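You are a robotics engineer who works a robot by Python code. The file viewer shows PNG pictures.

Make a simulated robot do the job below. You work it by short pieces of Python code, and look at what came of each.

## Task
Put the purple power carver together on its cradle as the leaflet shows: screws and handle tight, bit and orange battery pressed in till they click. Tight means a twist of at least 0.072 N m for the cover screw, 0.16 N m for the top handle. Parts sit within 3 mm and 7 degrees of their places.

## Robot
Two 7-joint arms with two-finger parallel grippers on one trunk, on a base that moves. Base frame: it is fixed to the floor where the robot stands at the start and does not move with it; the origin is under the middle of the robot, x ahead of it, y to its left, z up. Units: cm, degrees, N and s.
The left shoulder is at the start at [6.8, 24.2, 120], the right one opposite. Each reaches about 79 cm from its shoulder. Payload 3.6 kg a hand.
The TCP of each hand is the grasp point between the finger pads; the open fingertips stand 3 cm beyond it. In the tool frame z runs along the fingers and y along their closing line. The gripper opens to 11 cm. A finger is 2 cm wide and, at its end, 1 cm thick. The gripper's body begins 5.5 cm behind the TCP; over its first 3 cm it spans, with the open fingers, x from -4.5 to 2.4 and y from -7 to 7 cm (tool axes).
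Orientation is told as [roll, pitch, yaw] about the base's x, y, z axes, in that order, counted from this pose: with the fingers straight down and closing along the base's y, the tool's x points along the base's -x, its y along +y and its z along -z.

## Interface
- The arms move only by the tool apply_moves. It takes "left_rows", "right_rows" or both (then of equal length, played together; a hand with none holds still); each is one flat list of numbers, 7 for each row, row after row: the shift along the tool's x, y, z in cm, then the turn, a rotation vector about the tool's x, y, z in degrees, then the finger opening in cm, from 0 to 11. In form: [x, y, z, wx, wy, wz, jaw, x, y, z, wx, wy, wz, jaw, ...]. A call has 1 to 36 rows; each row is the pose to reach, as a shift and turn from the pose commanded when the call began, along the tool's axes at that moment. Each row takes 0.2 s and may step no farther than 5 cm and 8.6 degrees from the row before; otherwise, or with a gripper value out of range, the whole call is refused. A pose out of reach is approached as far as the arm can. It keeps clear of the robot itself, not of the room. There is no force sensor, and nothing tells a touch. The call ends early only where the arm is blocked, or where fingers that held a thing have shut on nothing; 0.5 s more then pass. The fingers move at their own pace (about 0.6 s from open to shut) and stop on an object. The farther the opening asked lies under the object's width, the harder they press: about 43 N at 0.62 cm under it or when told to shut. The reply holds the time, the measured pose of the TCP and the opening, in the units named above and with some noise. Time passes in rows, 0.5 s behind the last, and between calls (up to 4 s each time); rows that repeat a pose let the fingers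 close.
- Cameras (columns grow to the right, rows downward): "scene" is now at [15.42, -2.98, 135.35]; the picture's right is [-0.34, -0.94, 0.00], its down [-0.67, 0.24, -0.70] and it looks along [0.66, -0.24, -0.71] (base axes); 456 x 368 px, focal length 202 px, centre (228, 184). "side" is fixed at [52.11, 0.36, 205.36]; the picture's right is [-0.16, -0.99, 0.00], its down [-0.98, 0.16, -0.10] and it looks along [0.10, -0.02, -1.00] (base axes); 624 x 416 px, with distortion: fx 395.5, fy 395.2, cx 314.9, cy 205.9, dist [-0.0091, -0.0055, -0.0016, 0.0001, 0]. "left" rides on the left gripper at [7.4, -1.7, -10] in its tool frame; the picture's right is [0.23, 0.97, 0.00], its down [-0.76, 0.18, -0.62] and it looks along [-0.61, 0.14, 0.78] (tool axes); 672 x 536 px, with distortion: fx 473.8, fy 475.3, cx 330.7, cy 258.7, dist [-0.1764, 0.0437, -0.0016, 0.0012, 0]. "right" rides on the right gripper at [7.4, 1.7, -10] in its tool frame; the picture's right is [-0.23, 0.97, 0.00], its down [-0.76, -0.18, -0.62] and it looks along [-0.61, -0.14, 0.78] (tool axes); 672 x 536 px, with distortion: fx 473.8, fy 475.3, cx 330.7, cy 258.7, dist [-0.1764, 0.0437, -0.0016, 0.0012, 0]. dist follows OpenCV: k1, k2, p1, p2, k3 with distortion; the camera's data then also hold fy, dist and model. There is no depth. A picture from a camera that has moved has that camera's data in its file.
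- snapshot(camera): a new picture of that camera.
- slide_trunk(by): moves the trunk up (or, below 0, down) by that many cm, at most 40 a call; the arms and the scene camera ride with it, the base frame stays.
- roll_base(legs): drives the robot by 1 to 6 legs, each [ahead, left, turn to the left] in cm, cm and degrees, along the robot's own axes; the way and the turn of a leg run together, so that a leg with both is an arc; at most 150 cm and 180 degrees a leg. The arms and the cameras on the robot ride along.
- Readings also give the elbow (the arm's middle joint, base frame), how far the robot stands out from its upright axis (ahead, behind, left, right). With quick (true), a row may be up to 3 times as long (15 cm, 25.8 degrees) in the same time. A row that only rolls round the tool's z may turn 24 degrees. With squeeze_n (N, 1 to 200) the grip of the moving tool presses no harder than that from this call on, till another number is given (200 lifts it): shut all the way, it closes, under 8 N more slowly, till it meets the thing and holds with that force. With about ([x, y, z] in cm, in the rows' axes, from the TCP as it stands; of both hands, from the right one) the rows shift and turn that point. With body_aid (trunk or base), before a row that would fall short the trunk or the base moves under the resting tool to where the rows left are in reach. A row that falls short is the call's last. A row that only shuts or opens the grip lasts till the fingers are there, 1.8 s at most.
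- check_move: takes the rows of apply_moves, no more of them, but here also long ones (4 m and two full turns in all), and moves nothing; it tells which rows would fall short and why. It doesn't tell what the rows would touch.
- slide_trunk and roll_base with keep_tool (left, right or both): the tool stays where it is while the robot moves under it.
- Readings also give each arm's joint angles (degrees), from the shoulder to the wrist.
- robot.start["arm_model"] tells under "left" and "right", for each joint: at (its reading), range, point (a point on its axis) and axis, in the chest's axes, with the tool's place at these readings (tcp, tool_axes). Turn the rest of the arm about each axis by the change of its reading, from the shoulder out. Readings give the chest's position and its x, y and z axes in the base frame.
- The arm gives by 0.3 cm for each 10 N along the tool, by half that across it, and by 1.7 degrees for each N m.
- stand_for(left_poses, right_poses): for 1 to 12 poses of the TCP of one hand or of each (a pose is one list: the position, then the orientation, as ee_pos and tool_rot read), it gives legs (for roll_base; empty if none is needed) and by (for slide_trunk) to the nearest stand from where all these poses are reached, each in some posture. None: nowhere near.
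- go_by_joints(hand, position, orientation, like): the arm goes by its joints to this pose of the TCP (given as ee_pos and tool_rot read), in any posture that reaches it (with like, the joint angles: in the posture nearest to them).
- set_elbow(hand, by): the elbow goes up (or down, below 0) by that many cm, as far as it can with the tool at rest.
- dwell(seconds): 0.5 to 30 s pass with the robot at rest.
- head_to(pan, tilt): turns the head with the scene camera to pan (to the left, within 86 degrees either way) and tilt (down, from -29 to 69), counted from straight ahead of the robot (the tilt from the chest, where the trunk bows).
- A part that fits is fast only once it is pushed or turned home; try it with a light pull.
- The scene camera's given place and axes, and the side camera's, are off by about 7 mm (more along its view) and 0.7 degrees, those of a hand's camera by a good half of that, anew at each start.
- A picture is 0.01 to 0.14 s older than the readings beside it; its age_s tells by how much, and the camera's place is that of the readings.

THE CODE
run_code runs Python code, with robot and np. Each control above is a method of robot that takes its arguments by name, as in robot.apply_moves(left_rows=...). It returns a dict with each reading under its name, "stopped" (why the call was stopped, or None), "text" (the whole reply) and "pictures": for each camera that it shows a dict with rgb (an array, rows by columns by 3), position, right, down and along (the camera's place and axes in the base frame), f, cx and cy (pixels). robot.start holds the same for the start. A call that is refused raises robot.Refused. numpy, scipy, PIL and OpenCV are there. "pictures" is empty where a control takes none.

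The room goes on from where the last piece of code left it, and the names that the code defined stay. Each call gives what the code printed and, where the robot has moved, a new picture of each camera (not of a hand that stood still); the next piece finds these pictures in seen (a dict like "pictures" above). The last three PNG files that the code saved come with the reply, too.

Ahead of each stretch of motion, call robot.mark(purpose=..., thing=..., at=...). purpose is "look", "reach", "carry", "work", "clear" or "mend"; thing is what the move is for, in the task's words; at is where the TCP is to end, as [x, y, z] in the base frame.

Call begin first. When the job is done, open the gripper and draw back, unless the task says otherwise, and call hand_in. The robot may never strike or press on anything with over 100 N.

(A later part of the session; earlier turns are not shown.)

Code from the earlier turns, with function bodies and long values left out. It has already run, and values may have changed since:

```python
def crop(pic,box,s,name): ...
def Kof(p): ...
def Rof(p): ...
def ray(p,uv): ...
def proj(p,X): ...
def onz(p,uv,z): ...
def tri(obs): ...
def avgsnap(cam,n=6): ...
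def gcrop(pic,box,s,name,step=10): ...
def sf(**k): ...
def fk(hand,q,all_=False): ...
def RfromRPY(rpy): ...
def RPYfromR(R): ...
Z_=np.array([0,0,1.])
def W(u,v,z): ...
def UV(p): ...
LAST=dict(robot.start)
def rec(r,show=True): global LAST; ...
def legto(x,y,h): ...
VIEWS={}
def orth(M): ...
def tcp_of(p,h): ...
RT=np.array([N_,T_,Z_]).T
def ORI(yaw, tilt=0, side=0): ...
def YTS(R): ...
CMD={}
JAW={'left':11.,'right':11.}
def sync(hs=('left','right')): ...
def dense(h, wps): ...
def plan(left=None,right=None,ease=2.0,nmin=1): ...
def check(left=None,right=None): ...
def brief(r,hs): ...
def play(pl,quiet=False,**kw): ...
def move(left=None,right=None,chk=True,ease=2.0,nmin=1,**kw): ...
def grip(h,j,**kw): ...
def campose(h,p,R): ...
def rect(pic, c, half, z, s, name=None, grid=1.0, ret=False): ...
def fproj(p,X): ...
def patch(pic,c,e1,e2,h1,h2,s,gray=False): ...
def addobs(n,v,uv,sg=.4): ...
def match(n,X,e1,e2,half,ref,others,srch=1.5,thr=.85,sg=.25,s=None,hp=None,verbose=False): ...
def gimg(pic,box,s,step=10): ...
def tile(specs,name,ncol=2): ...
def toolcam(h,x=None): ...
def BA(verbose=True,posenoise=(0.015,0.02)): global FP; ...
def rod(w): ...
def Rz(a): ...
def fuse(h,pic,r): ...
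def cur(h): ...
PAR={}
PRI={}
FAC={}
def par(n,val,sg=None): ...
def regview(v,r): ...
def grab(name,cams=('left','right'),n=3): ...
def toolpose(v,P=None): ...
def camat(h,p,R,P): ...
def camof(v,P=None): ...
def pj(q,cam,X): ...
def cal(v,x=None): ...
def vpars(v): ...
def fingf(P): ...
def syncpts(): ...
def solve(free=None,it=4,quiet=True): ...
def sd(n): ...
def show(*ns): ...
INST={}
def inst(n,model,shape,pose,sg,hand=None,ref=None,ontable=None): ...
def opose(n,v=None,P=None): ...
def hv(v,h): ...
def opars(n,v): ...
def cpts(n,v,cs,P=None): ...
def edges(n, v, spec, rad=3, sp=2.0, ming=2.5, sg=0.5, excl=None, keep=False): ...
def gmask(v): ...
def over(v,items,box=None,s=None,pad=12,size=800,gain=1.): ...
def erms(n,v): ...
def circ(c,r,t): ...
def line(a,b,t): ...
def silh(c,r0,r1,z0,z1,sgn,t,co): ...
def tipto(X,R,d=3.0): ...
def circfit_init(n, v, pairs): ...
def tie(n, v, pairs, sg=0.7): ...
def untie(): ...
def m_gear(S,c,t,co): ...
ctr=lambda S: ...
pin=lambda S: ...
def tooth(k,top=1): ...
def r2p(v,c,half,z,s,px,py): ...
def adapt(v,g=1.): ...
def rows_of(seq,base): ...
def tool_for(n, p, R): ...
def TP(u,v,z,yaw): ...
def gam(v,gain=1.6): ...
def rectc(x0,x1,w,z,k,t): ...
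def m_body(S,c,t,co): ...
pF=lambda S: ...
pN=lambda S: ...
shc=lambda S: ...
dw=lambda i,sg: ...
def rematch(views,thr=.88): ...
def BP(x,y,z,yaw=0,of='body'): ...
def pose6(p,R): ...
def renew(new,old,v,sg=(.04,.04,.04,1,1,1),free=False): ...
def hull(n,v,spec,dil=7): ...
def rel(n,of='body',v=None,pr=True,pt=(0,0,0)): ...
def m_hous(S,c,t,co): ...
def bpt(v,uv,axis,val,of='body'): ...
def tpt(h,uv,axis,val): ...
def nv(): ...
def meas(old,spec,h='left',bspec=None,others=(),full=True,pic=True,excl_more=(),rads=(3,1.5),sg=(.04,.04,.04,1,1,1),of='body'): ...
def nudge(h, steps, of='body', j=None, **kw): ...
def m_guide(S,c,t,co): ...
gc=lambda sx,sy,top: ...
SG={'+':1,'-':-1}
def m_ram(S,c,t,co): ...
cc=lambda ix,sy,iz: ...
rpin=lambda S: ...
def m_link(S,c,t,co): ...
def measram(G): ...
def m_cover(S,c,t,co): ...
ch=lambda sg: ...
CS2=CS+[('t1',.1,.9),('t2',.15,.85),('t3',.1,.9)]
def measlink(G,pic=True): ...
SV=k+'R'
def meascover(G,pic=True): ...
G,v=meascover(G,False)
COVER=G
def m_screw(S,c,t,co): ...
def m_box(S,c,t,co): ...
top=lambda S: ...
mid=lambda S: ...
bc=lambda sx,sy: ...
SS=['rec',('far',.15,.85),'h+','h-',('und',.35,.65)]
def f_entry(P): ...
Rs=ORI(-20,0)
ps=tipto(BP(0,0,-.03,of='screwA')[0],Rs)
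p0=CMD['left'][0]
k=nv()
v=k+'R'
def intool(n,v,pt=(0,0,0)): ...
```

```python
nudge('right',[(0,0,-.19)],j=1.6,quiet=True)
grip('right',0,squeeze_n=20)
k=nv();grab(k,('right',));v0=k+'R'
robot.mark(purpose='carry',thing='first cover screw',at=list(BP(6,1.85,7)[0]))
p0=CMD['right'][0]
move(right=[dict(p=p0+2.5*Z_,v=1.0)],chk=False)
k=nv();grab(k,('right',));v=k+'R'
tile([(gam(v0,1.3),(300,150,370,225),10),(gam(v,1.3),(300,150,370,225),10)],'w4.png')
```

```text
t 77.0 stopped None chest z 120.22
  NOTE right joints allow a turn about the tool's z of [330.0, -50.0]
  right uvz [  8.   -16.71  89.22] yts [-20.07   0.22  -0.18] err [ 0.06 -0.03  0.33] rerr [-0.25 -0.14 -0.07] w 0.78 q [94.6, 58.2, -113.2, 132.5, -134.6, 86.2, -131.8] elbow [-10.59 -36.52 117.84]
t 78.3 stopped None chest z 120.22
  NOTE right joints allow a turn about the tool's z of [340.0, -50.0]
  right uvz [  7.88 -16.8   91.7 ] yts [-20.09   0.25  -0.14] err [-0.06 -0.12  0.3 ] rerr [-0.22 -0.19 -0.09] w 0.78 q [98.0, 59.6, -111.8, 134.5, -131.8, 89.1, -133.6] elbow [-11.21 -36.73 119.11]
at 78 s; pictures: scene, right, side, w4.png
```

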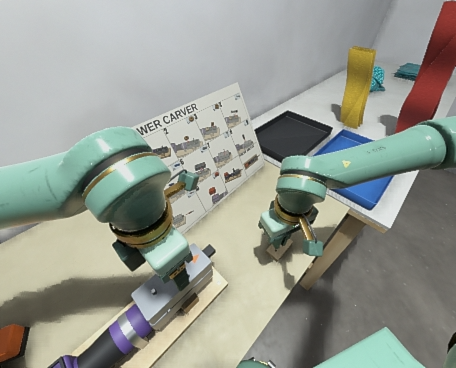

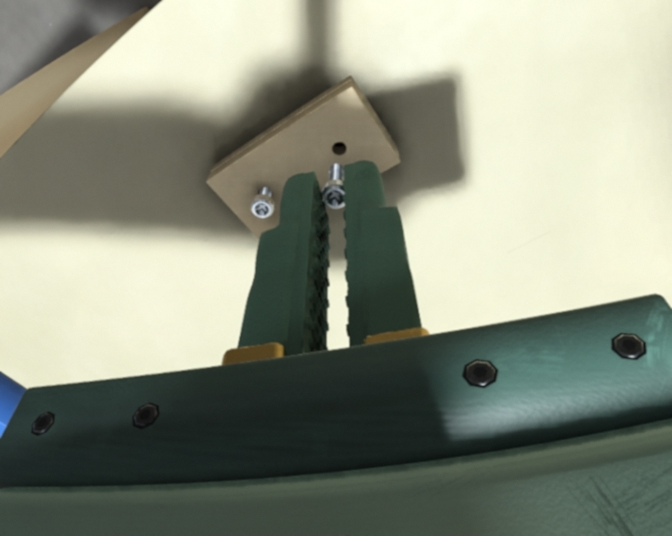

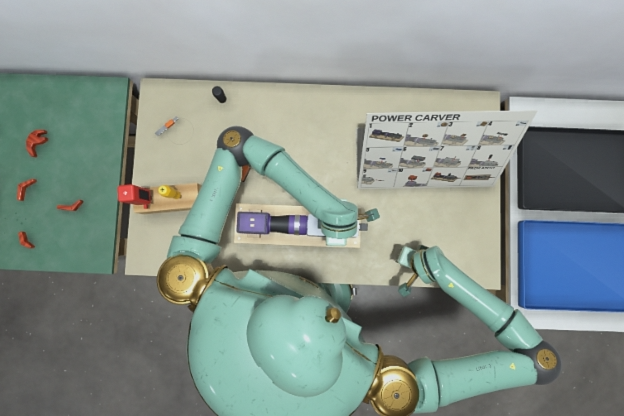

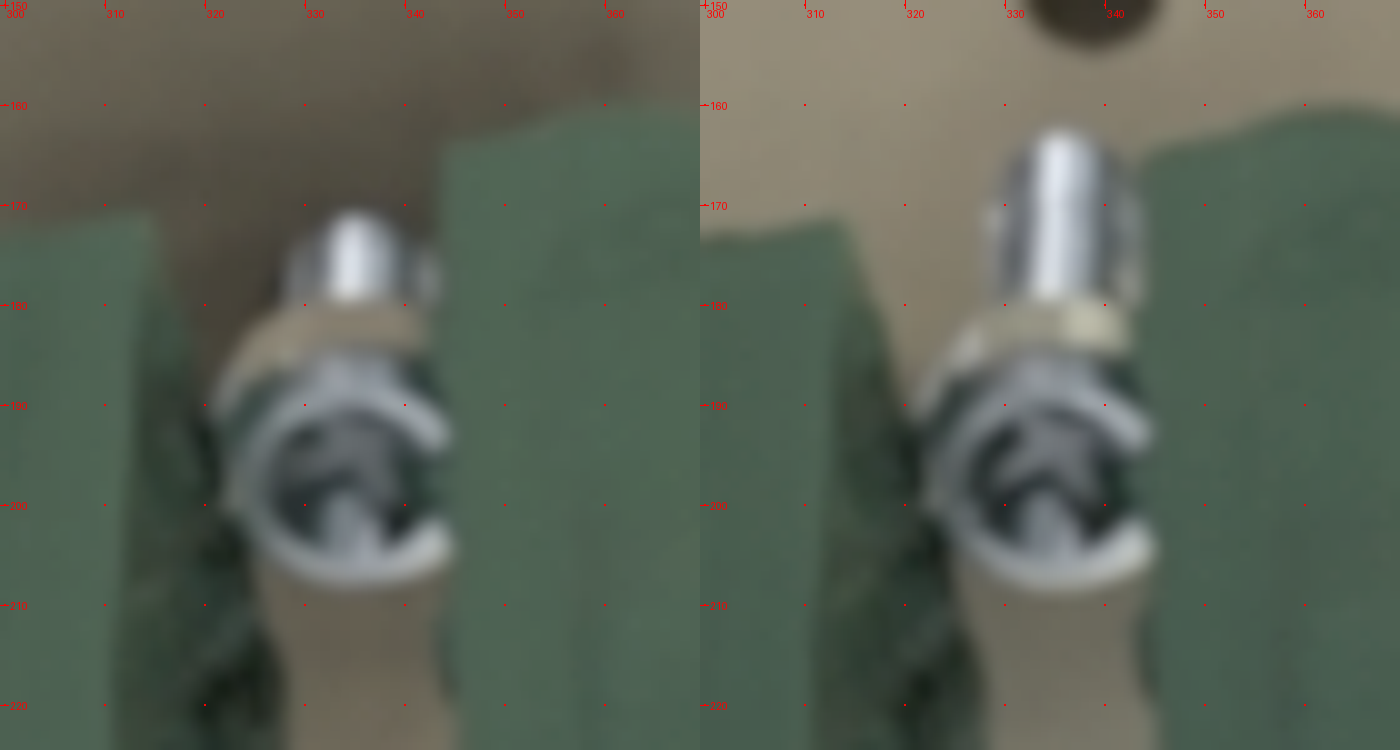

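```python
SS2=[('rec',0,1),('far',.15,.85),('und',.35,.65),('tip',.3,.7),('s+',.1,.5),('s-',.1,.5)]
BL_=[('t%d'%i,.1,.9) for i in range(4)]
for rad in(2.5,1.3):
    edges('block',v0,BL_,rad=rad,sg=.8);edges('block',v,BL_,rad=rad,sg=.8);solve(['dv_'+v0,'dv_'+v]);edges('screwB',v,SS,rad=rad,sp=1.5);solve(['o_screwB'])
G='screw@'+v0[:-1];inst(G,m_screw,'s_screw',PAR['o_screwA'],[.05,.05,.02,1e-4,.5,.5],hand='right',ref=v0)
PAR['s_screw'][6]=1.45
for rad in(2,1.3):
    edges(G,v0,SS2[:3],rad=rad,sp=1.5);edges(G,v,SS2,rad=rad,sp=1.5);solve(['o_'+G,'s_screw'])
solve(it=2);show('o_'+G,'s_screw','o_screwB');print(intool(G,v),erms(G,v),erms('block',v))
tile([over(v,[G],size=700),over(v,['screwB'],size=700)],'w5.png')
def roll(u,v_,h,**kw):
    p=W(u,v_,0);leg=legto(p[0],p[1],h);print('leg',np.round(leg,1));r=rec(robot.roll_base(legs=[leg],**kw),False);sync();print(r['stopped'],r['robot x, y, heading'],UV(r['robot x, y, heading'])[:2]);brief(r,('left','right'));return r
roll(-21.5,19,LAST['robot x, y, heading'][2])
print(UV(onz(cal('0side'),(162,189.5),103)),UV(onz(cal('0side'),(125,192.5),103)))
```

```text
o_screw@33 [  7.933 -16.691  86.108   0.      0.44   -0.569] sd [0.018 0.017 0.019 0.    0.423 0.437]
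s_screw [0.439 0.33  0.392 0.429 0.274 0.209 1.523] sd [0.005 0.03  0.003 0.012 0.002 0.012 0.044]
o_screwB [  7.966 -20.291  86.106   0.      0.      0.   ] sd [0.021 0.024 0.037 0.    0.    0.   ]
[ 0.09 -0.    3.05] screw@33/34R n=41 med=0.21 block/34R n=143 med=0.07
leg [-7.7 -3.2  0. ]
None [21.59, 15.44, -35.7] [-21.65  19.37]
t 79.7 stopped None chest z 120.18
  left uvz [  8.38   6.48 101.84] yts [90.21 -0.05  0.59] err [0. 0. 0.] rerr [0. 0. 0.] w 6.97 q [89.5, 14.8, -81.1, 121.0, -135.8, 123.5, -2.9] elbow [ 24.58  30.11 116.14]
  right uvz [ -0.58 -16.52  91.67] yts [-20.07   0.26   0.3 ] err [0. 0. 0.] rerr [0. 0. 0.] w 0.78 q [97.9, 59.9, -111.6, 134.5, -131.5, 88.7, -133.8] elbow [-19.75 -36.29 118.87]
[ 23.73  51.37 103.  ] [ 22.51  60.97 103.  ]
at 80 s; pictures: scene, right, left, side, w5.png
```

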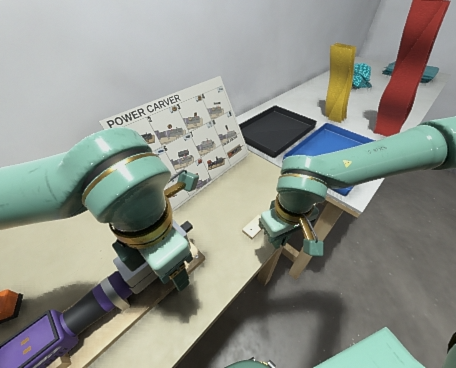

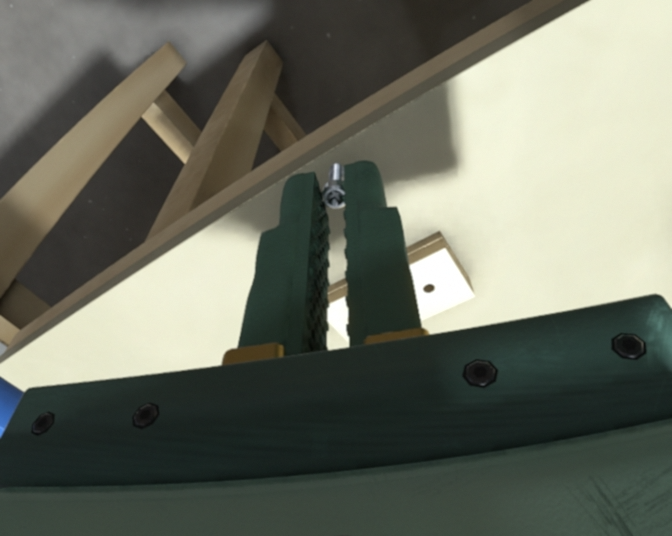

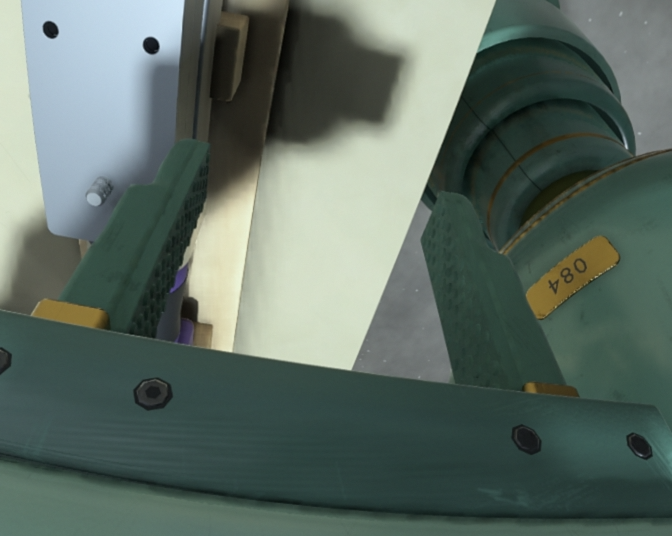

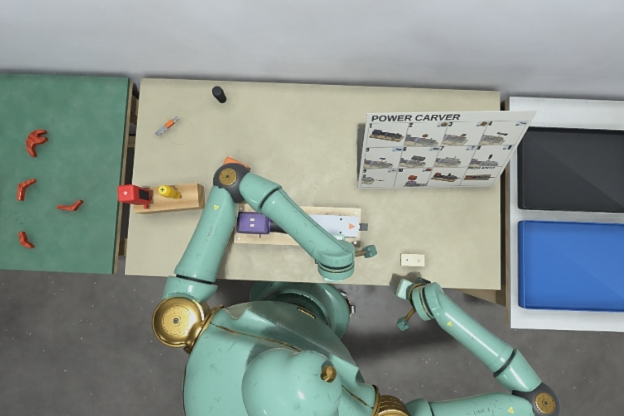

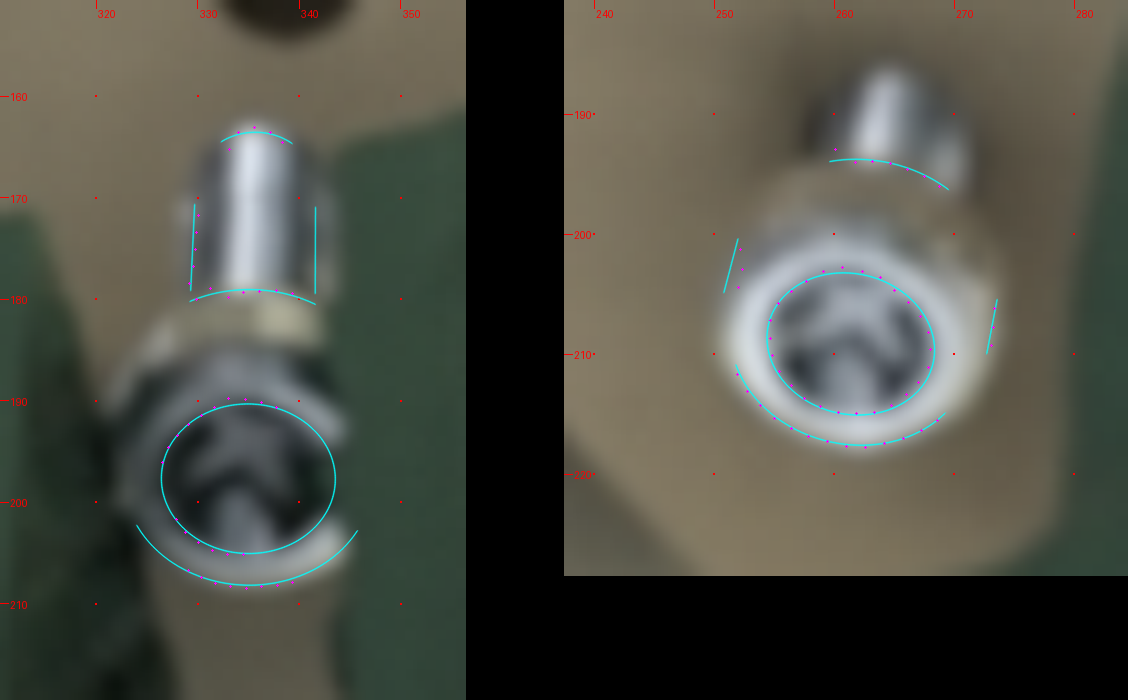

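```python
k=nv();grab(k)
for rad in(4,2,1.3):
    edges('coverS',k+'L',['h+','h-',('t1',.1,.9)],rad=rad);solve(['dv_'+k+'L'])
STUDV=[k+'L','32L']
SS2=SS2[:4];edges(G,v,SS2,rad=1.3,sp=1.5);PRI['s_screw'][1][5]=.005;PRI['s_screw'][0][5]=.24;solve(it=2);show('s_screw')
def tool_at(n,X,R,pt=(0,0,0)):
    ref=INST[n][3];return X-R@intool(n,ref,pt)
L=PAR['s_screw'][6];hc=PAR['s_cover'][3]
Rs=ORI(30,0);ps=tool_at(G,BP(6,1.85,hc+1.5,of='coverS')[0],Rs,(0,0,-L))
p0=CMD['right'][0];q0=CMD['left'][0]
Lw=[dict(p=W(16,20,111),R=ORI(90,0),j=7,b=8),dict(p=W(23.7,48.5,112))]
Rw=[dict(p=W(3,-15,101),b=7,v=3.5),dict(p=ps+3*Z_,R=Rs,b=3,v=3.5),dict(p=ps,v=1.5)]
move(left=Lw,right=Rw)
k=nv();grab(k);v=k+'R';TV=k+'L'
```

```text
s_screw [0.439 0.33  0.392 0.429 0.273 0.24  1.46 ] sd [0.005 0.03  0.003 0.012 0.002 0.005 0.039]
check 14 rows: right hand would fall short: row 11, 12, 13, 14 (row 11: joint 7 at its end (1 is at the shoulder); short by 1.0 cm and 3.0 degrees; another posture of the arm reaches the last pose; with body_aid the robot looks for a place from which the rows are in reach)
Traceback (most recent call last):
  File "code69", line 14, in <module>
    move(left=Lw,right=Rw)
    ~~~~^^^^^^^^^^^^^^^^^^
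  File "code10", line 95, in move
    if chk and not check(left,right): raise RuntimeError('not in reach')
                                      ^^^^^^^^^^^^^^^^^^^^^^^^^^^^^^^^^^
RuntimeError: not in reach
at 80 s; pictures: scene, side
```

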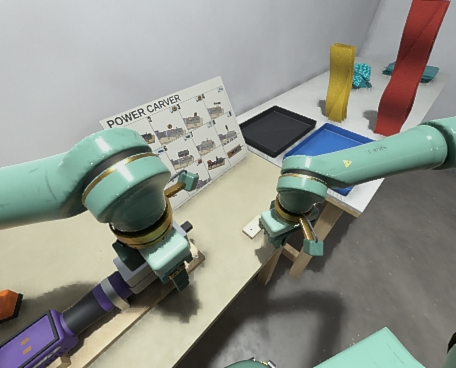

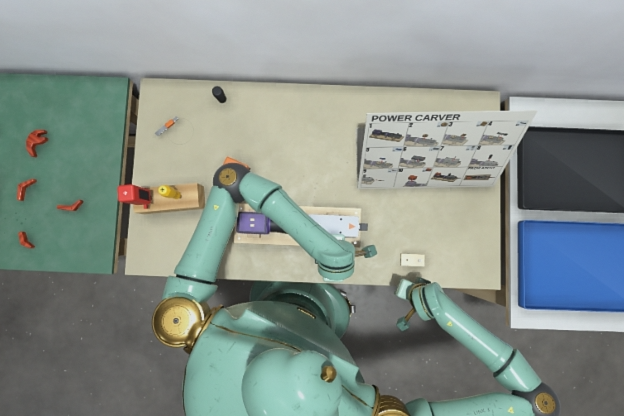

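```python
Rs=ORI(15,0);ps=tool_at(G,BP(6,1.85,hc+1.5,of='coverS')[0],Rs,(0,0,-L))
Rw=[dict(p=W(3,-15,101),b=7,v=3.5),dict(p=ps+3*Z_,R=Rs,b=3,v=3.5),dict(p=ps,v=1.5)]
move(left=Lw,right=Rw)
k=nv();grab(k);v=k+'R';TV=k+'L'
CS3=CS2+[('t0',.15,.85)]
def measscrew(G,sy,k=None,pic=True,full=True):
    if k is None: k=nv();grab(k,('right',))
    v=k+'R';renew('screw@'+k,G,v,(.02,.02,.02,1e-4,.7,.7));G='screw@'+k;rematch([v])
    for rad in(3.5,2,1.3):
        edges('coverS',v,CS3,rad=rad,excl=hull(G,v,['rim','und','tip'],5));edges(G,v,SS2,rad=min(rad,2),sp=1.5);solve(['dv_'+v,'o_'+G])
    if full: solve(it=2)
    a=rel(G,'coverS',pr=False,pt=(0,0,-L));b=rel(G,'coverS',pr=False)
    print('tip off',np.round(a[:3]-[6,sy*1.85,hc],3),'head off',np.round(b[:3]-[6,sy*1.85,hc],3),'tilt',a[4:],'in tool',intool(G,v),erms(G,v),erms('coverS',v),'tool-cmd',RT.T@(toolpose(v)[0]-CMD['right'][0]),'dv',PAR['dv_'+v])
    if pic: tile([over(v,[G,'coverS'],size=800,box=(285,125,385,225),gain=1.5),(gam(v,1.5),(285,125,385,225),8)],'v%s.png'%k)
    return G,v
G,v=measscrew(G,1,k)
```

```text
check 14 rows: every row is in reach
t 83.4 stopped None chest z 120.09
  NOTE left joints allow a turn about the tool's z of [80.0, -280.0]
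  NOTE right joints allow a turn about the tool's z of [360.0, -10.0]
  left uvz [ 23.81  48.61 112.06] yts [90.04  0.07 -0.05] err [0.11 0.11 0.06] rerr [ 0.07 -0.05  0.04] w 6.97 q [102.6, 100.2, -70.9, 125.0, -132.0, 141.9, -93.8] elbow [  5.01  67.56 120.63]
  right uvz [ 18.91   4.31 100.91] yts [14.9  -0.07  0.01] err [ 0.14  0.09 -0.02] rerr [-0.01  0.07 -0.1 ] w 0.78 q [107.2, 6.3, -100.7, 93.2, -109.9, 95.9, -163.2] elbow [  2.36 -19.02 124.66]
leaf7 ['36R'] leaf8 ['36R'] leaf19 ['36R'] leafb0 ['36R'] leafb1 ['36R'] leafb2 ['36R'] tab0 ['36R'] tab1 ['36R'] tab2 ['36R'] tab7 ['36R'] 
tip off [-0.1   0.21  1.53] head off [-0.09  0.21  2.99] tilt [-0.12  0.36] in tool [ 0.09 -0.    3.08] screw@36/36R n=37 med=0.31 coverS/36R n=480 med=0.15 tool-cmd [0.17 0.09 0.02] dv [ 0.03 -0.    0.04 -0.02  0.01  0.01]
at 83 s; pictures: scene, right, left, side, v36.png
```

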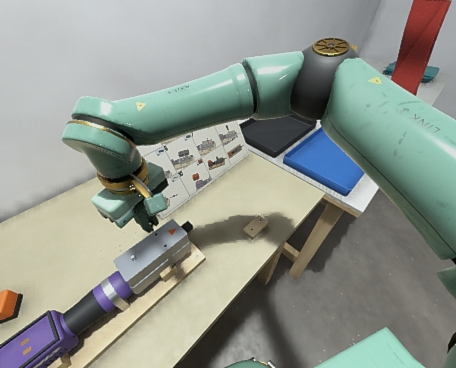

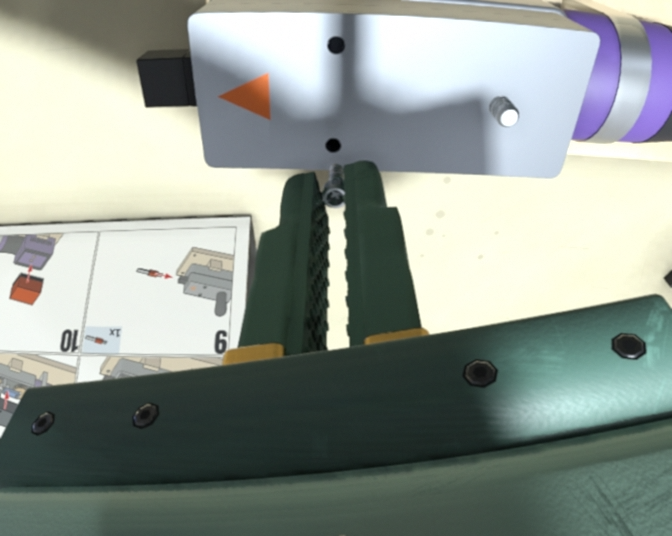

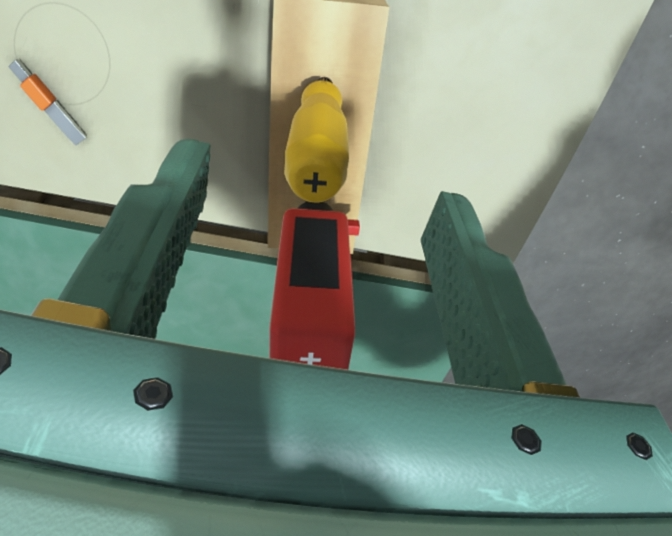

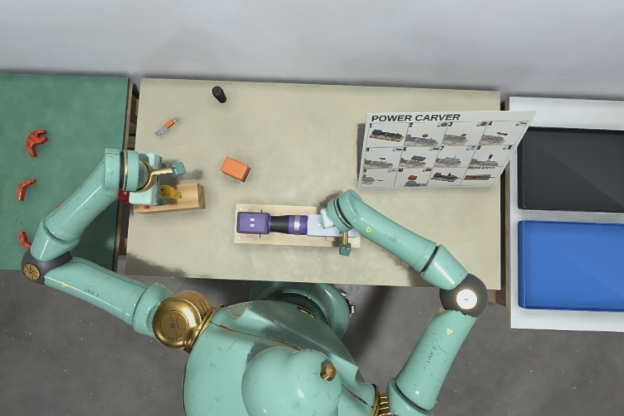

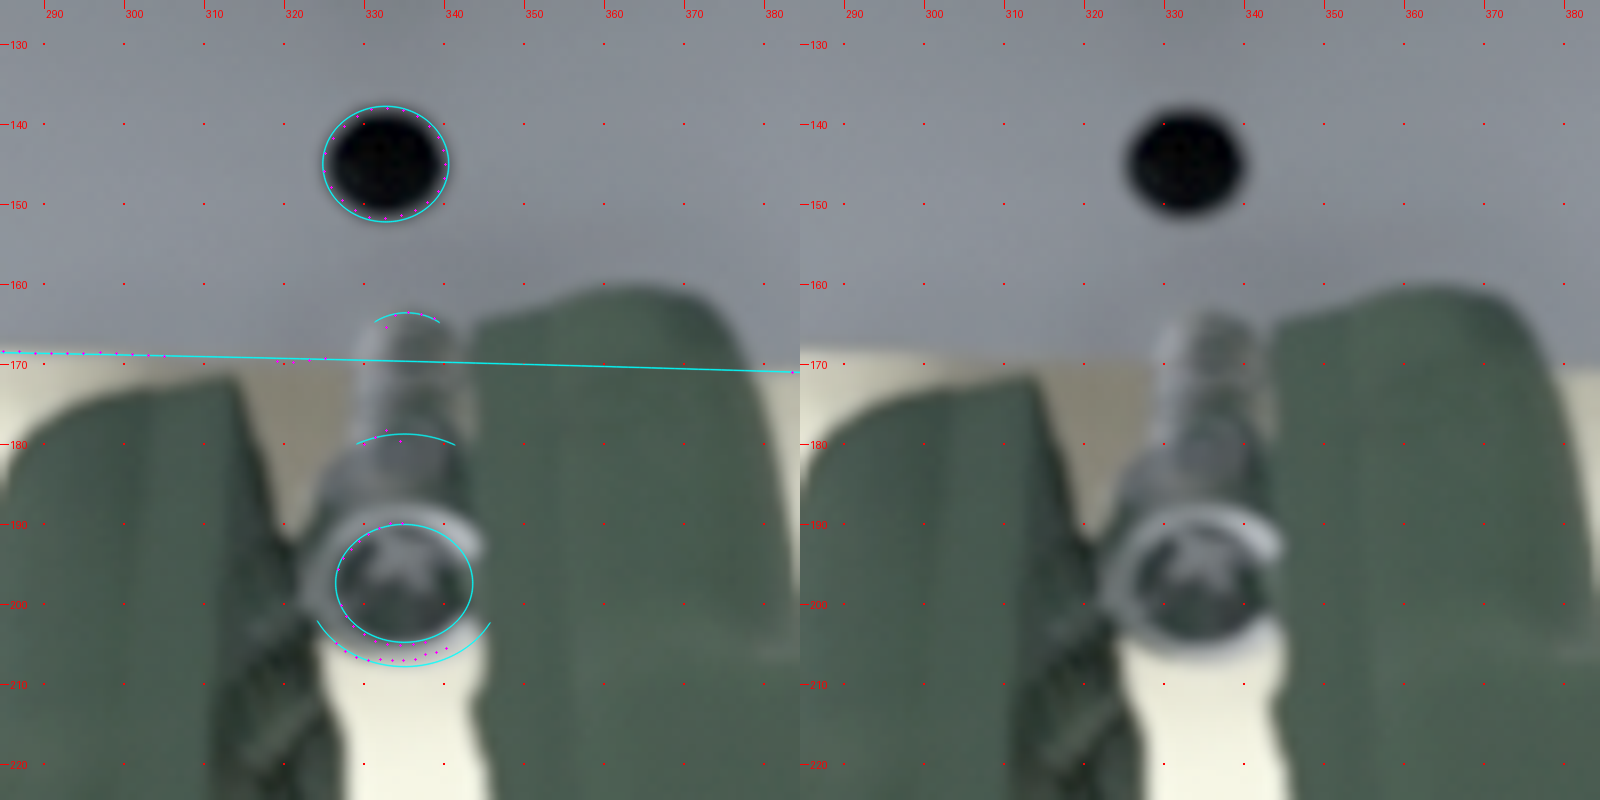

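```python
SS2=[('rec',0,1),('und',.35,.65),('tip',.3,.7)]
nudge('right',[(.05,-.11,-.35),(.095,-.21,-.95),(.095,-.21,-1.28)])
G,v=measscrew(G,1)
```

```text
t 84.3 stopped None chest z 120.08
  NOTE right joints allow a turn about the tool's z of [360.0, -10.0]
  right uvz [18.7   4.09 99.55] yts [14.89 -0.16  0.04] err [ 0.14 -0.03 -0.09] rerr [-0.    0.16 -0.11] w 0.78 q [105.8, 6.6, -101.6, 93.9, -110.8, 94.6, -162.1] elbow [  2.32 -19.52 123.82]
leaf7 ['37R'] leaf8 ['37R'] leaf19 ['37R'] leafb0 ['37R'] leafb1 ['37R'] leafb2 ['37R'] tab0 ['37R'] tab1 ['37R'] tab2 ['37R'] tab7 ['37R'] 
tip off [ 0.08 -0.02  0.15] head off [ 0.1  -0.01  1.61] tilt [-0.69  0.46] in tool [ 0.08 -0.01  3.1 ] screw@37/37R n=26 med=0.16 coverS/37R n=456 med=0.17 tool-cmd [ 0.14 -0.01 -0.06] dv [ 0.01  0.02  0.03 -0.03 -0.02  0.  ]
at 84 s; pictures: scene, right, side, v37.png
```

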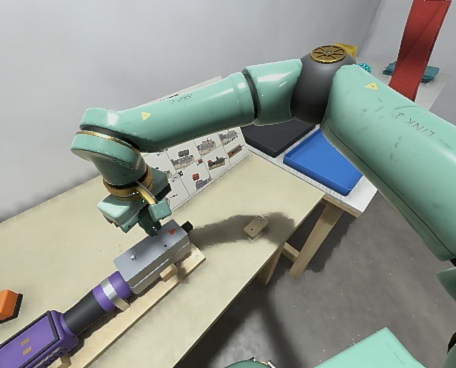

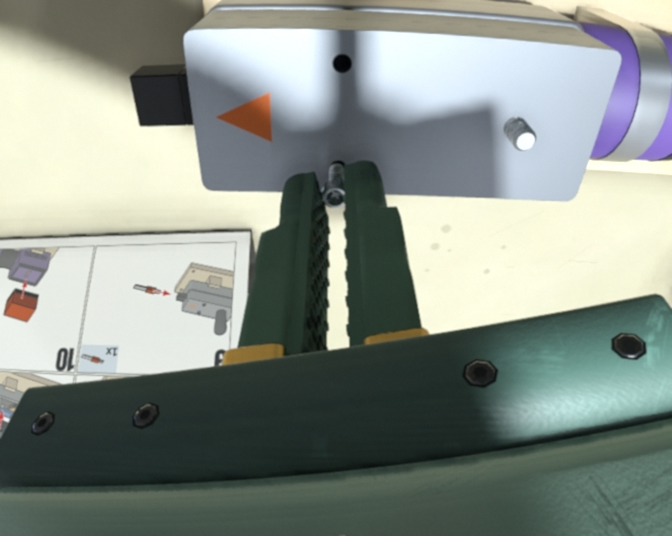

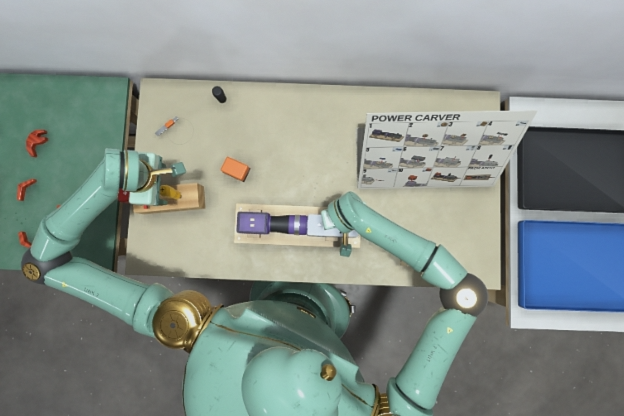

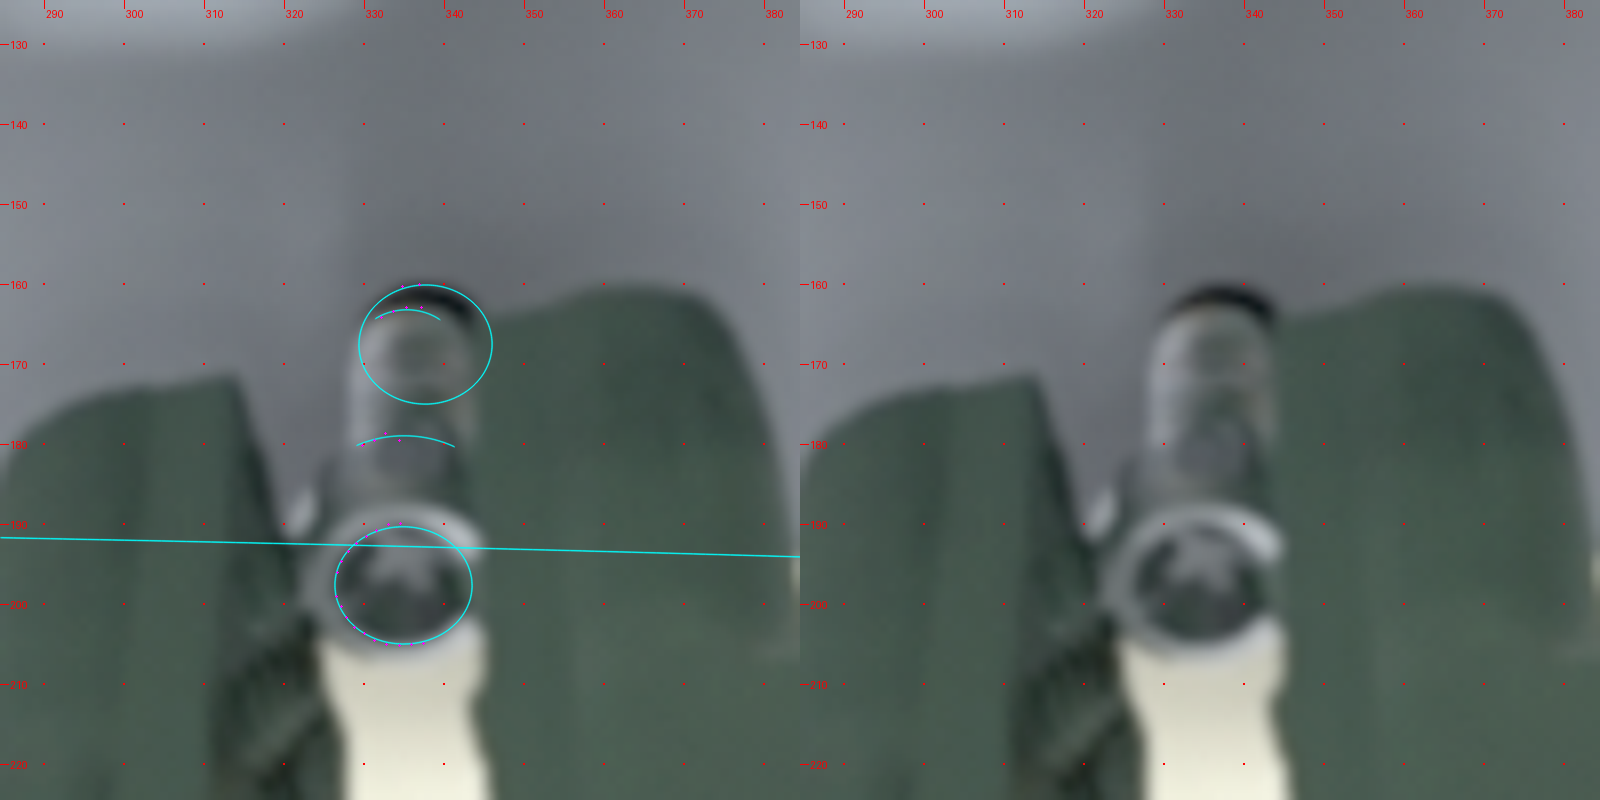

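```python
nudge('right',[(-.055,.005,-.08),(-.055,.005,-.25),(-.055,.005,-.5)])
G,v=measscrew(G,1)
```

```text
t 85.3 stopped None chest z 120.08
  NOTE right joints allow a turn about the tool's z of [360.0, -10.0]
  right uvz [18.61  4.09 99.05] yts [14.88 -0.15  0.03] err [ 0.04 -0.09 -0.1 ] rerr [-0.01  0.16 -0.12] w 0.78 q [105.3, 6.6, -101.9, 94.0, -111.2, 94.0, -161.7] elbow [  2.66 -19.31 123.65]
leaf7 ['38R'] leaf8 ['38R'] leafb0 ['38R'] leafb1 ['38R'] leafb2 ['38R'] tab0 ['38R'] tab1 ['38R'] tab2 ['38R'] tab7 ['38R'] 
tip off [ 0.07 -0.06 -0.36] head off [ 0.07 -0.04  1.1 ] tilt [-0.85  0.24] in tool [ 0.1  -0.    3.07] screw@38/38R n=20 med=0.16 coverS/38R n=463 med=0.18 tool-cmd [ 0.12 -0.05 -0.1 ] dv [ 0.08  0.02 -0.01 -0.03 -0.02  0.02]
at 85 s; pictures: scene, right, side, v38.png
```

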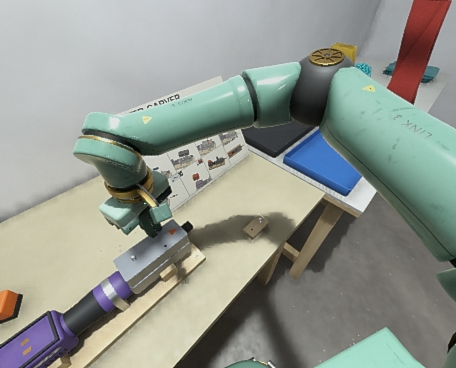

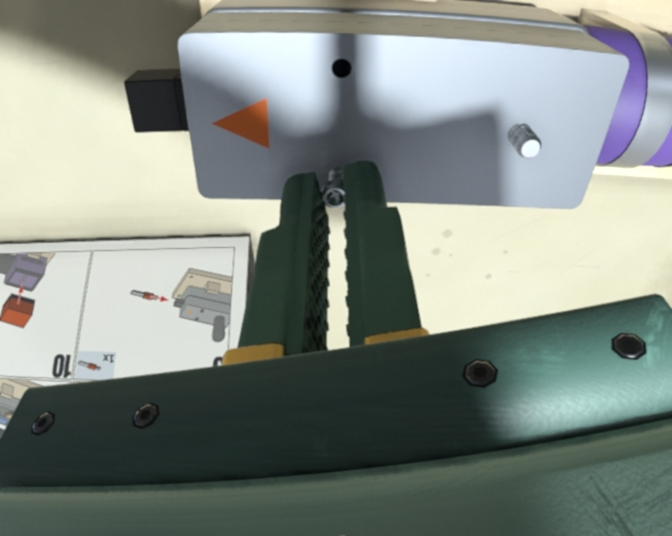

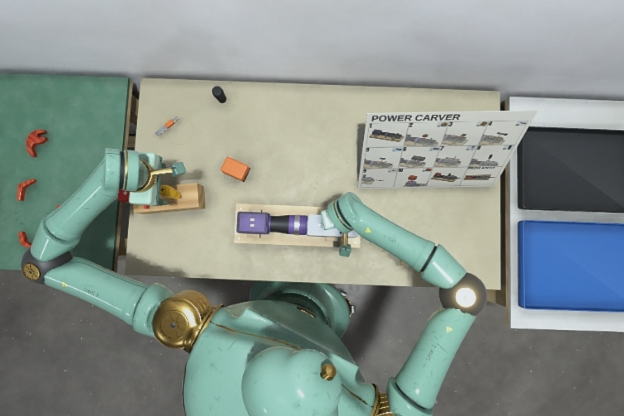

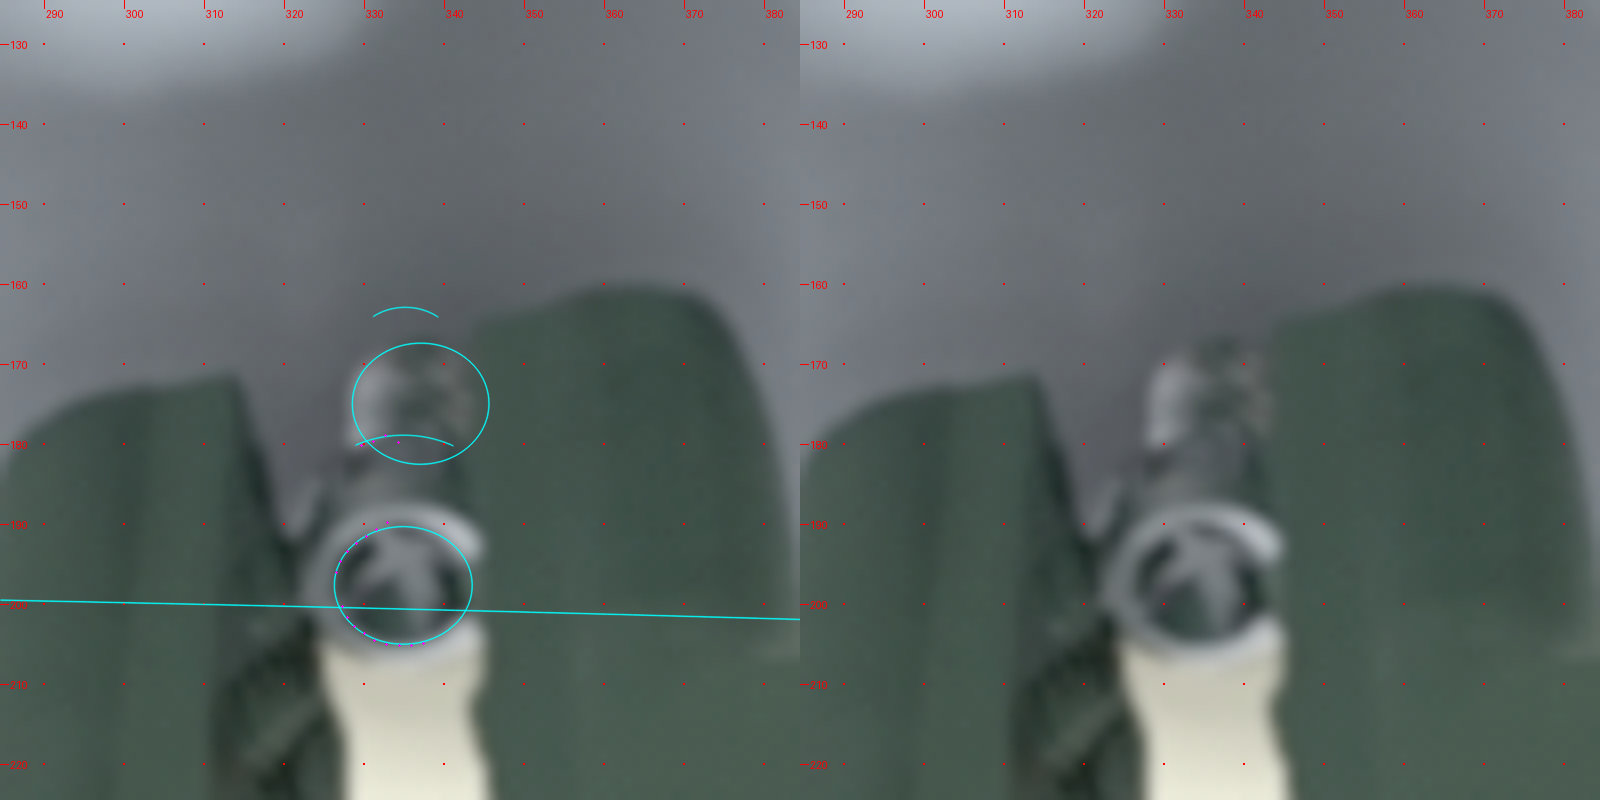

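```python
SS2=[('rec',0,1),('und',.35,.65)]
nudge('right',[(-.05,.03,-.08),(-.05,.03,-.35)])
G,v=measscrew(G,1,pic=False)
```

```text
t 86.0 stopped None chest z 120.08
  NOTE right joints allow a turn about the tool's z of [360.0, -10.0]
  right uvz [18.7   4.27 98.65] yts [14.9  -0.1   0.03] err [ 0.11  0.05 -0.15] rerr [-0.   0.1 -0.1] w 0.78 q [104.9, 6.2, -102.1, 93.5, -111.4, 93.7, -161.6] elbow [  2.51 -19.18 123.05]
leaf8 ['39R'] leafb0 ['39R'] leafb1 ['39R'] leafb2 ['39R'] tab0 ['39R'] tab1 ['39R'] tab2 ['39R'] 
tip off [-0.08  0.03 -0.71] head off [-0.07  0.06  0.75] tilt [-1.05  0.28] in tool [0.1  0.   3.09] screw@39/39R n=19 med=0.13 coverS/39R n=464 med=0.17 tool-cmd [ 0.16  0.05 -0.09] dv [ 0.05 -0.01  0.06 -0.07 -0.01  0.02]
at 86 s; pictures: scene, right, side
```

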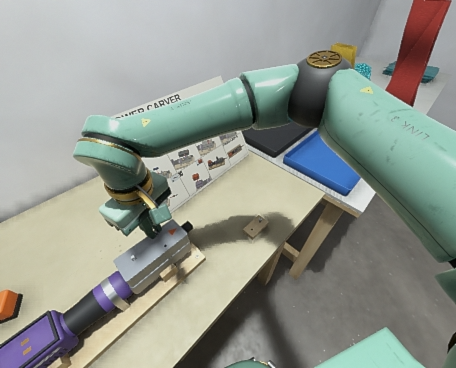

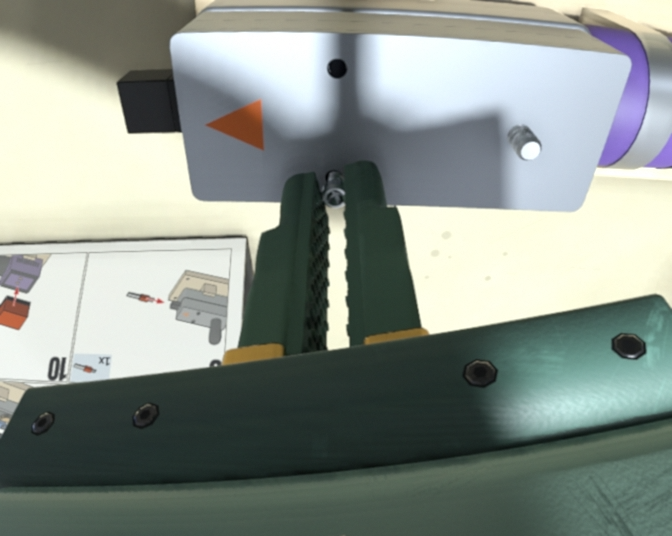

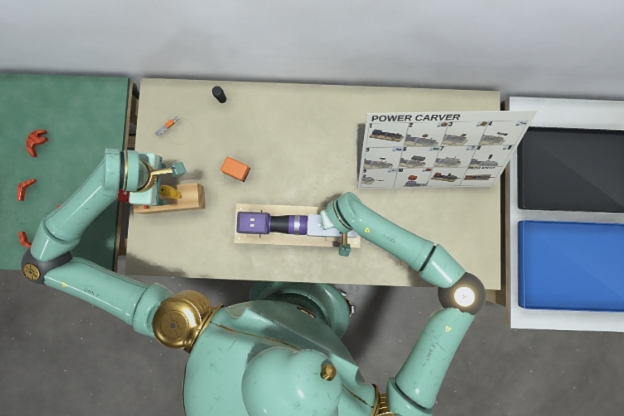

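```python
nudge('right',[(.015,-.015,-.15),(.015,-.015,-.38)])
G,v=measscrew(G,1,pic=False)
```

```text
t 86.9 stopped None chest z 120.08
  NOTE right joints allow a turn about the tool's z of [360.0, -10.0]
  right uvz [18.74  4.27 98.37] yts [14.91 -0.04  0.01] err [ 0.16  0.06 -0.04] rerr [-0.    0.04 -0.09] w 0.79 q [104.6, 6.3, -102.3, 93.8, -111.7, 93.3, -161.2] elbow [  2.54 -19.38 122.99]
leaf8 ['40R'] leafb0 ['40R'] leafb1 ['40R'] leafb2 ['40R'] tab0 ['40R'] tab1 ['40R'] tab2 ['40R'] 
tip off [-0.07  0.02 -1.04] head off [-0.05  0.04  0.42] tilt [-0.81  0.63] in tool [0.07 0.01 3.1 ] screw@40/40R n=13 med=0.16 coverS/40R n=466 med=0.18 tool-cmd [ 0.14  0.03 -0.03] dv [-0.03 -0.03  0.02 -0.07 -0.03  0.01]
at 87 s; pictures: scene, right, side
```

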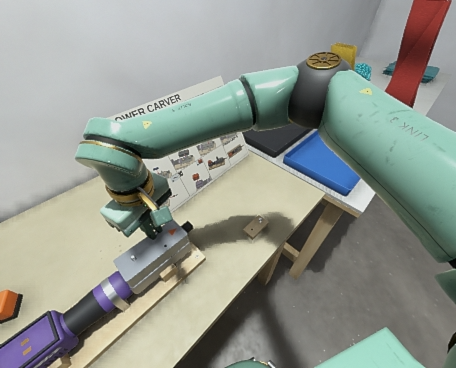

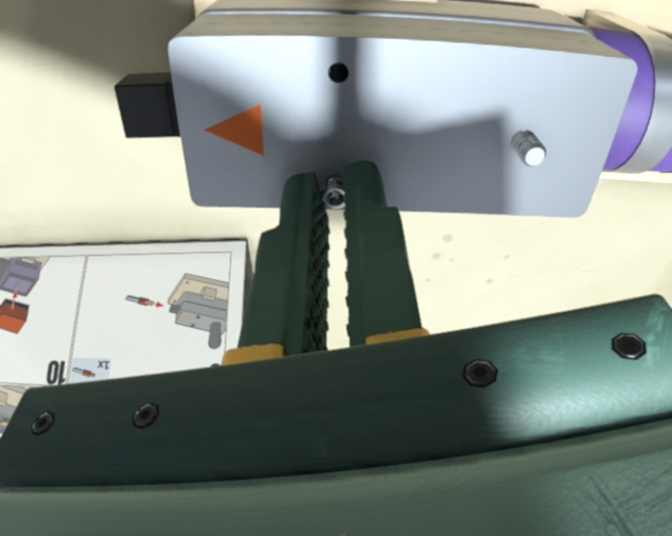

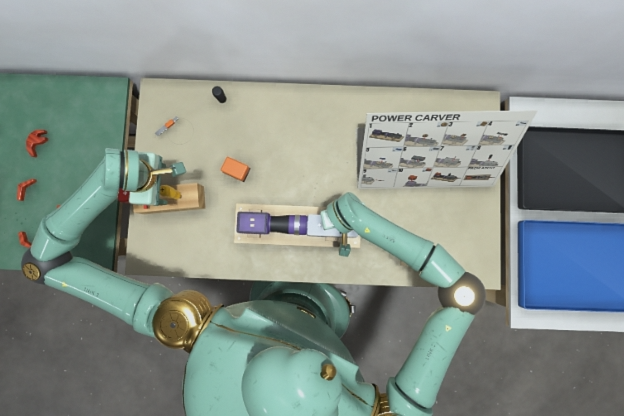

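```python
nudge('right',[(.02,-.015,-.08),(.03,-.02,-.16)])
G,v=measscrew(G,1,pic=True)
```

```text
t 87.6 stopped None chest z 120.09
  NOTE right joints allow a turn about the tool's z of [360.0, -10.0]
  right uvz [18.67  4.23 98.21] yts [14.94  0.04 -0.06] err [ 0.11  0.05 -0.05] rerr [-0.04 -0.05 -0.06] w 0.79 q [104.5, 6.3, -102.4, 93.8, -111.8, 93.2, -161.2] elbow [  2.9  -19.31 122.95]
leafb0 ['41R'] leafb1 ['41R'] leafb2 ['41R'] tab0 ['41R'] tab1 ['41R'] tab2 ['41R'] 
tip off [-0.05  0.03 -1.18] head off [-0.03  0.05  0.28] tilt [-1.06  0.66] in tool [0.1  0.01 3.1 ] screw@41/41R n=14 med=0.26 coverS/41R n=474 med=0.19 tool-cmd [ 0.18  0.04 -0.02] dv [ 0.07 -0.02  0.03 -0.02 -0.03  0.  ]
at 88 s; pictures: scene, side, v41.png
```

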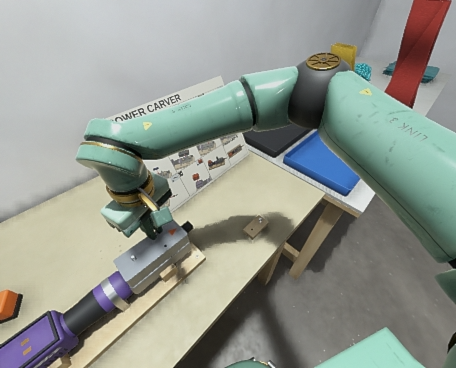

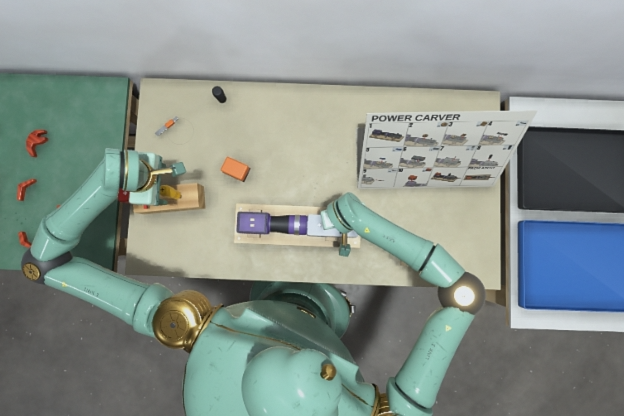

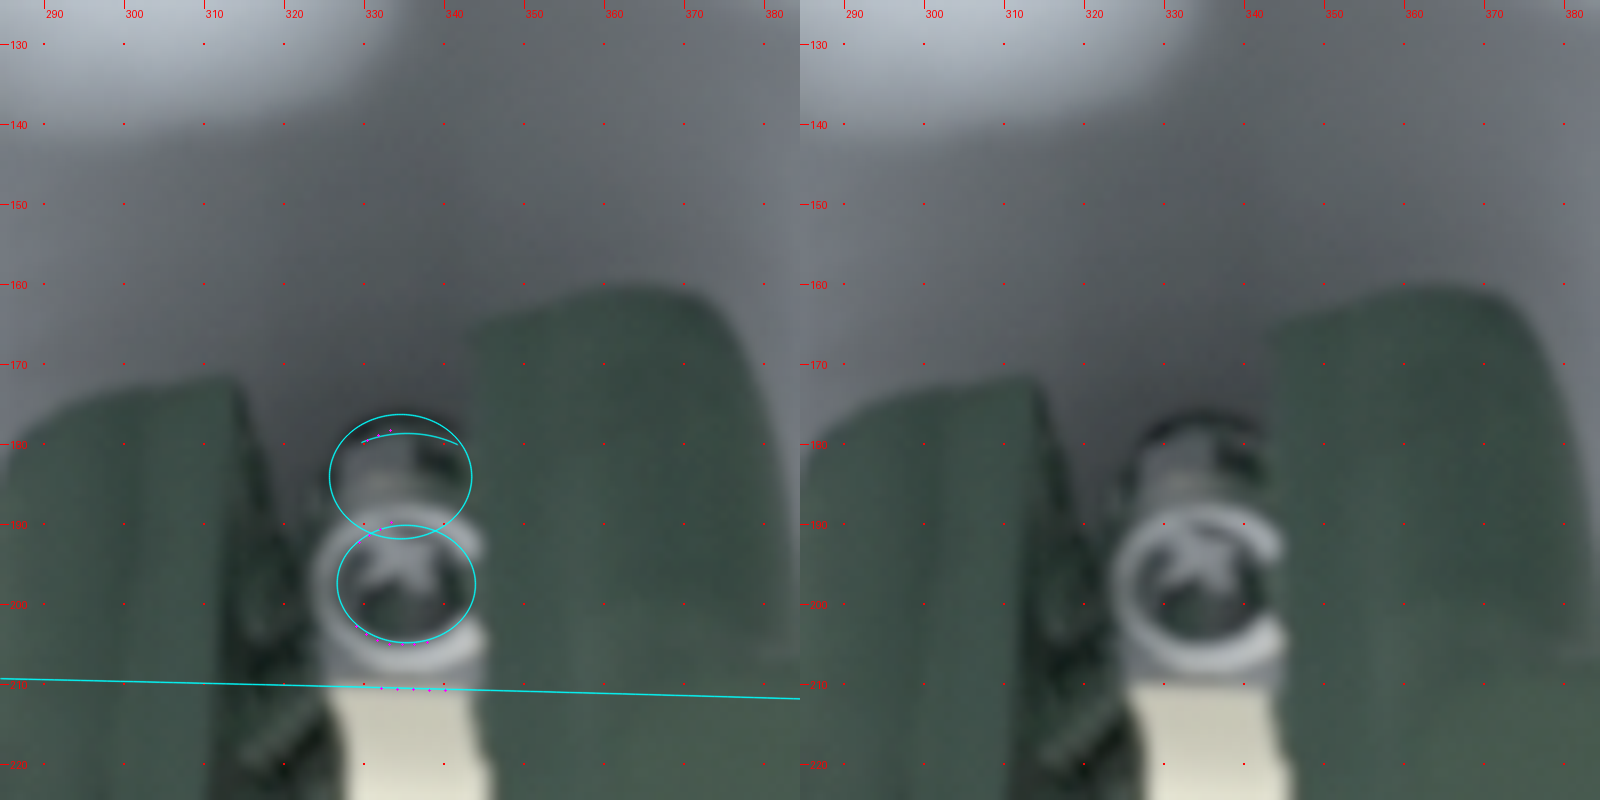

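```python
def spin_seq(h,ang,dz=0,c=(0,0),w=21,j=None,base=None,lead=0):
    p0,R0_=base or CMD[h];n=int(np.ceil(abs(ang)/w+1));c=np.array([c[0],c[1],0.]);seq=[]
    for i in range(1,n+1):
        f=1 if i==n else (i-.5)/(n-1);D=Rz(ang*f)
        seq.append((p0+R0_@(c-D@c)-Z_*(dz*f+lead*min(1,i/2)),R0_@D,JAW[h] if j is None else j))
    return seq
def spin(h,ang,dz=0,c=(0,0),w=21,j=None,lead=0,**kw):
    seq=spin_seq(h,ang,dz,c,w,j,lead=lead);t=robot.check_move(**{h+'_rows':rows_of(seq,CMD[h])})['text']
    if not t.startswith('every'): raise RuntimeError(t)
    return play({h:seq},**kw)
print(YTS(CMD['right'][1]))
robot.mark(purpose='work',thing='first cover screw',at=list(CMD['right'][0]))
spin('right',330,dz=.08,c=(.09,0),lead=.08)
G,v=measscrew(G,1,pic=True)
```

```text
[15. -0.  0.]
t 91.4 stopped None chest z 120.38
  NOTE right joints allow a turn about the tool's z of [30.0, -340.0]
  right uvz [18.7   4.22 98.23] yts [45.    0.09  0.01] err [0.16 0.   0.13] rerr [ 0.07 -0.06 -0.  ] w 0.76 q [83.4, 6.5, -79.0, 93.6, -147.1, 124.2, 151.7] elbow [  2.1  -19.18 112.83]
leaf16 ['42R'] leafb0 ['42R'] leafb1 ['42R'] 
tip off [-0.02 -0.01 -1.2 ] head off [-0.02  0.02  0.26] tilt [-1.13  0.03] in tool [0.12 0.02 3.03] screw@42/42R n=15 med=0.16 coverS/42R n=442 med=0.11 tool-cmd [0.17 0.04 0.07] dv [ 0.01  0.04 -0.07 -0.08 -0.02  0.12]
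at 91 s; pictures: scene, right, side, v42.png
```

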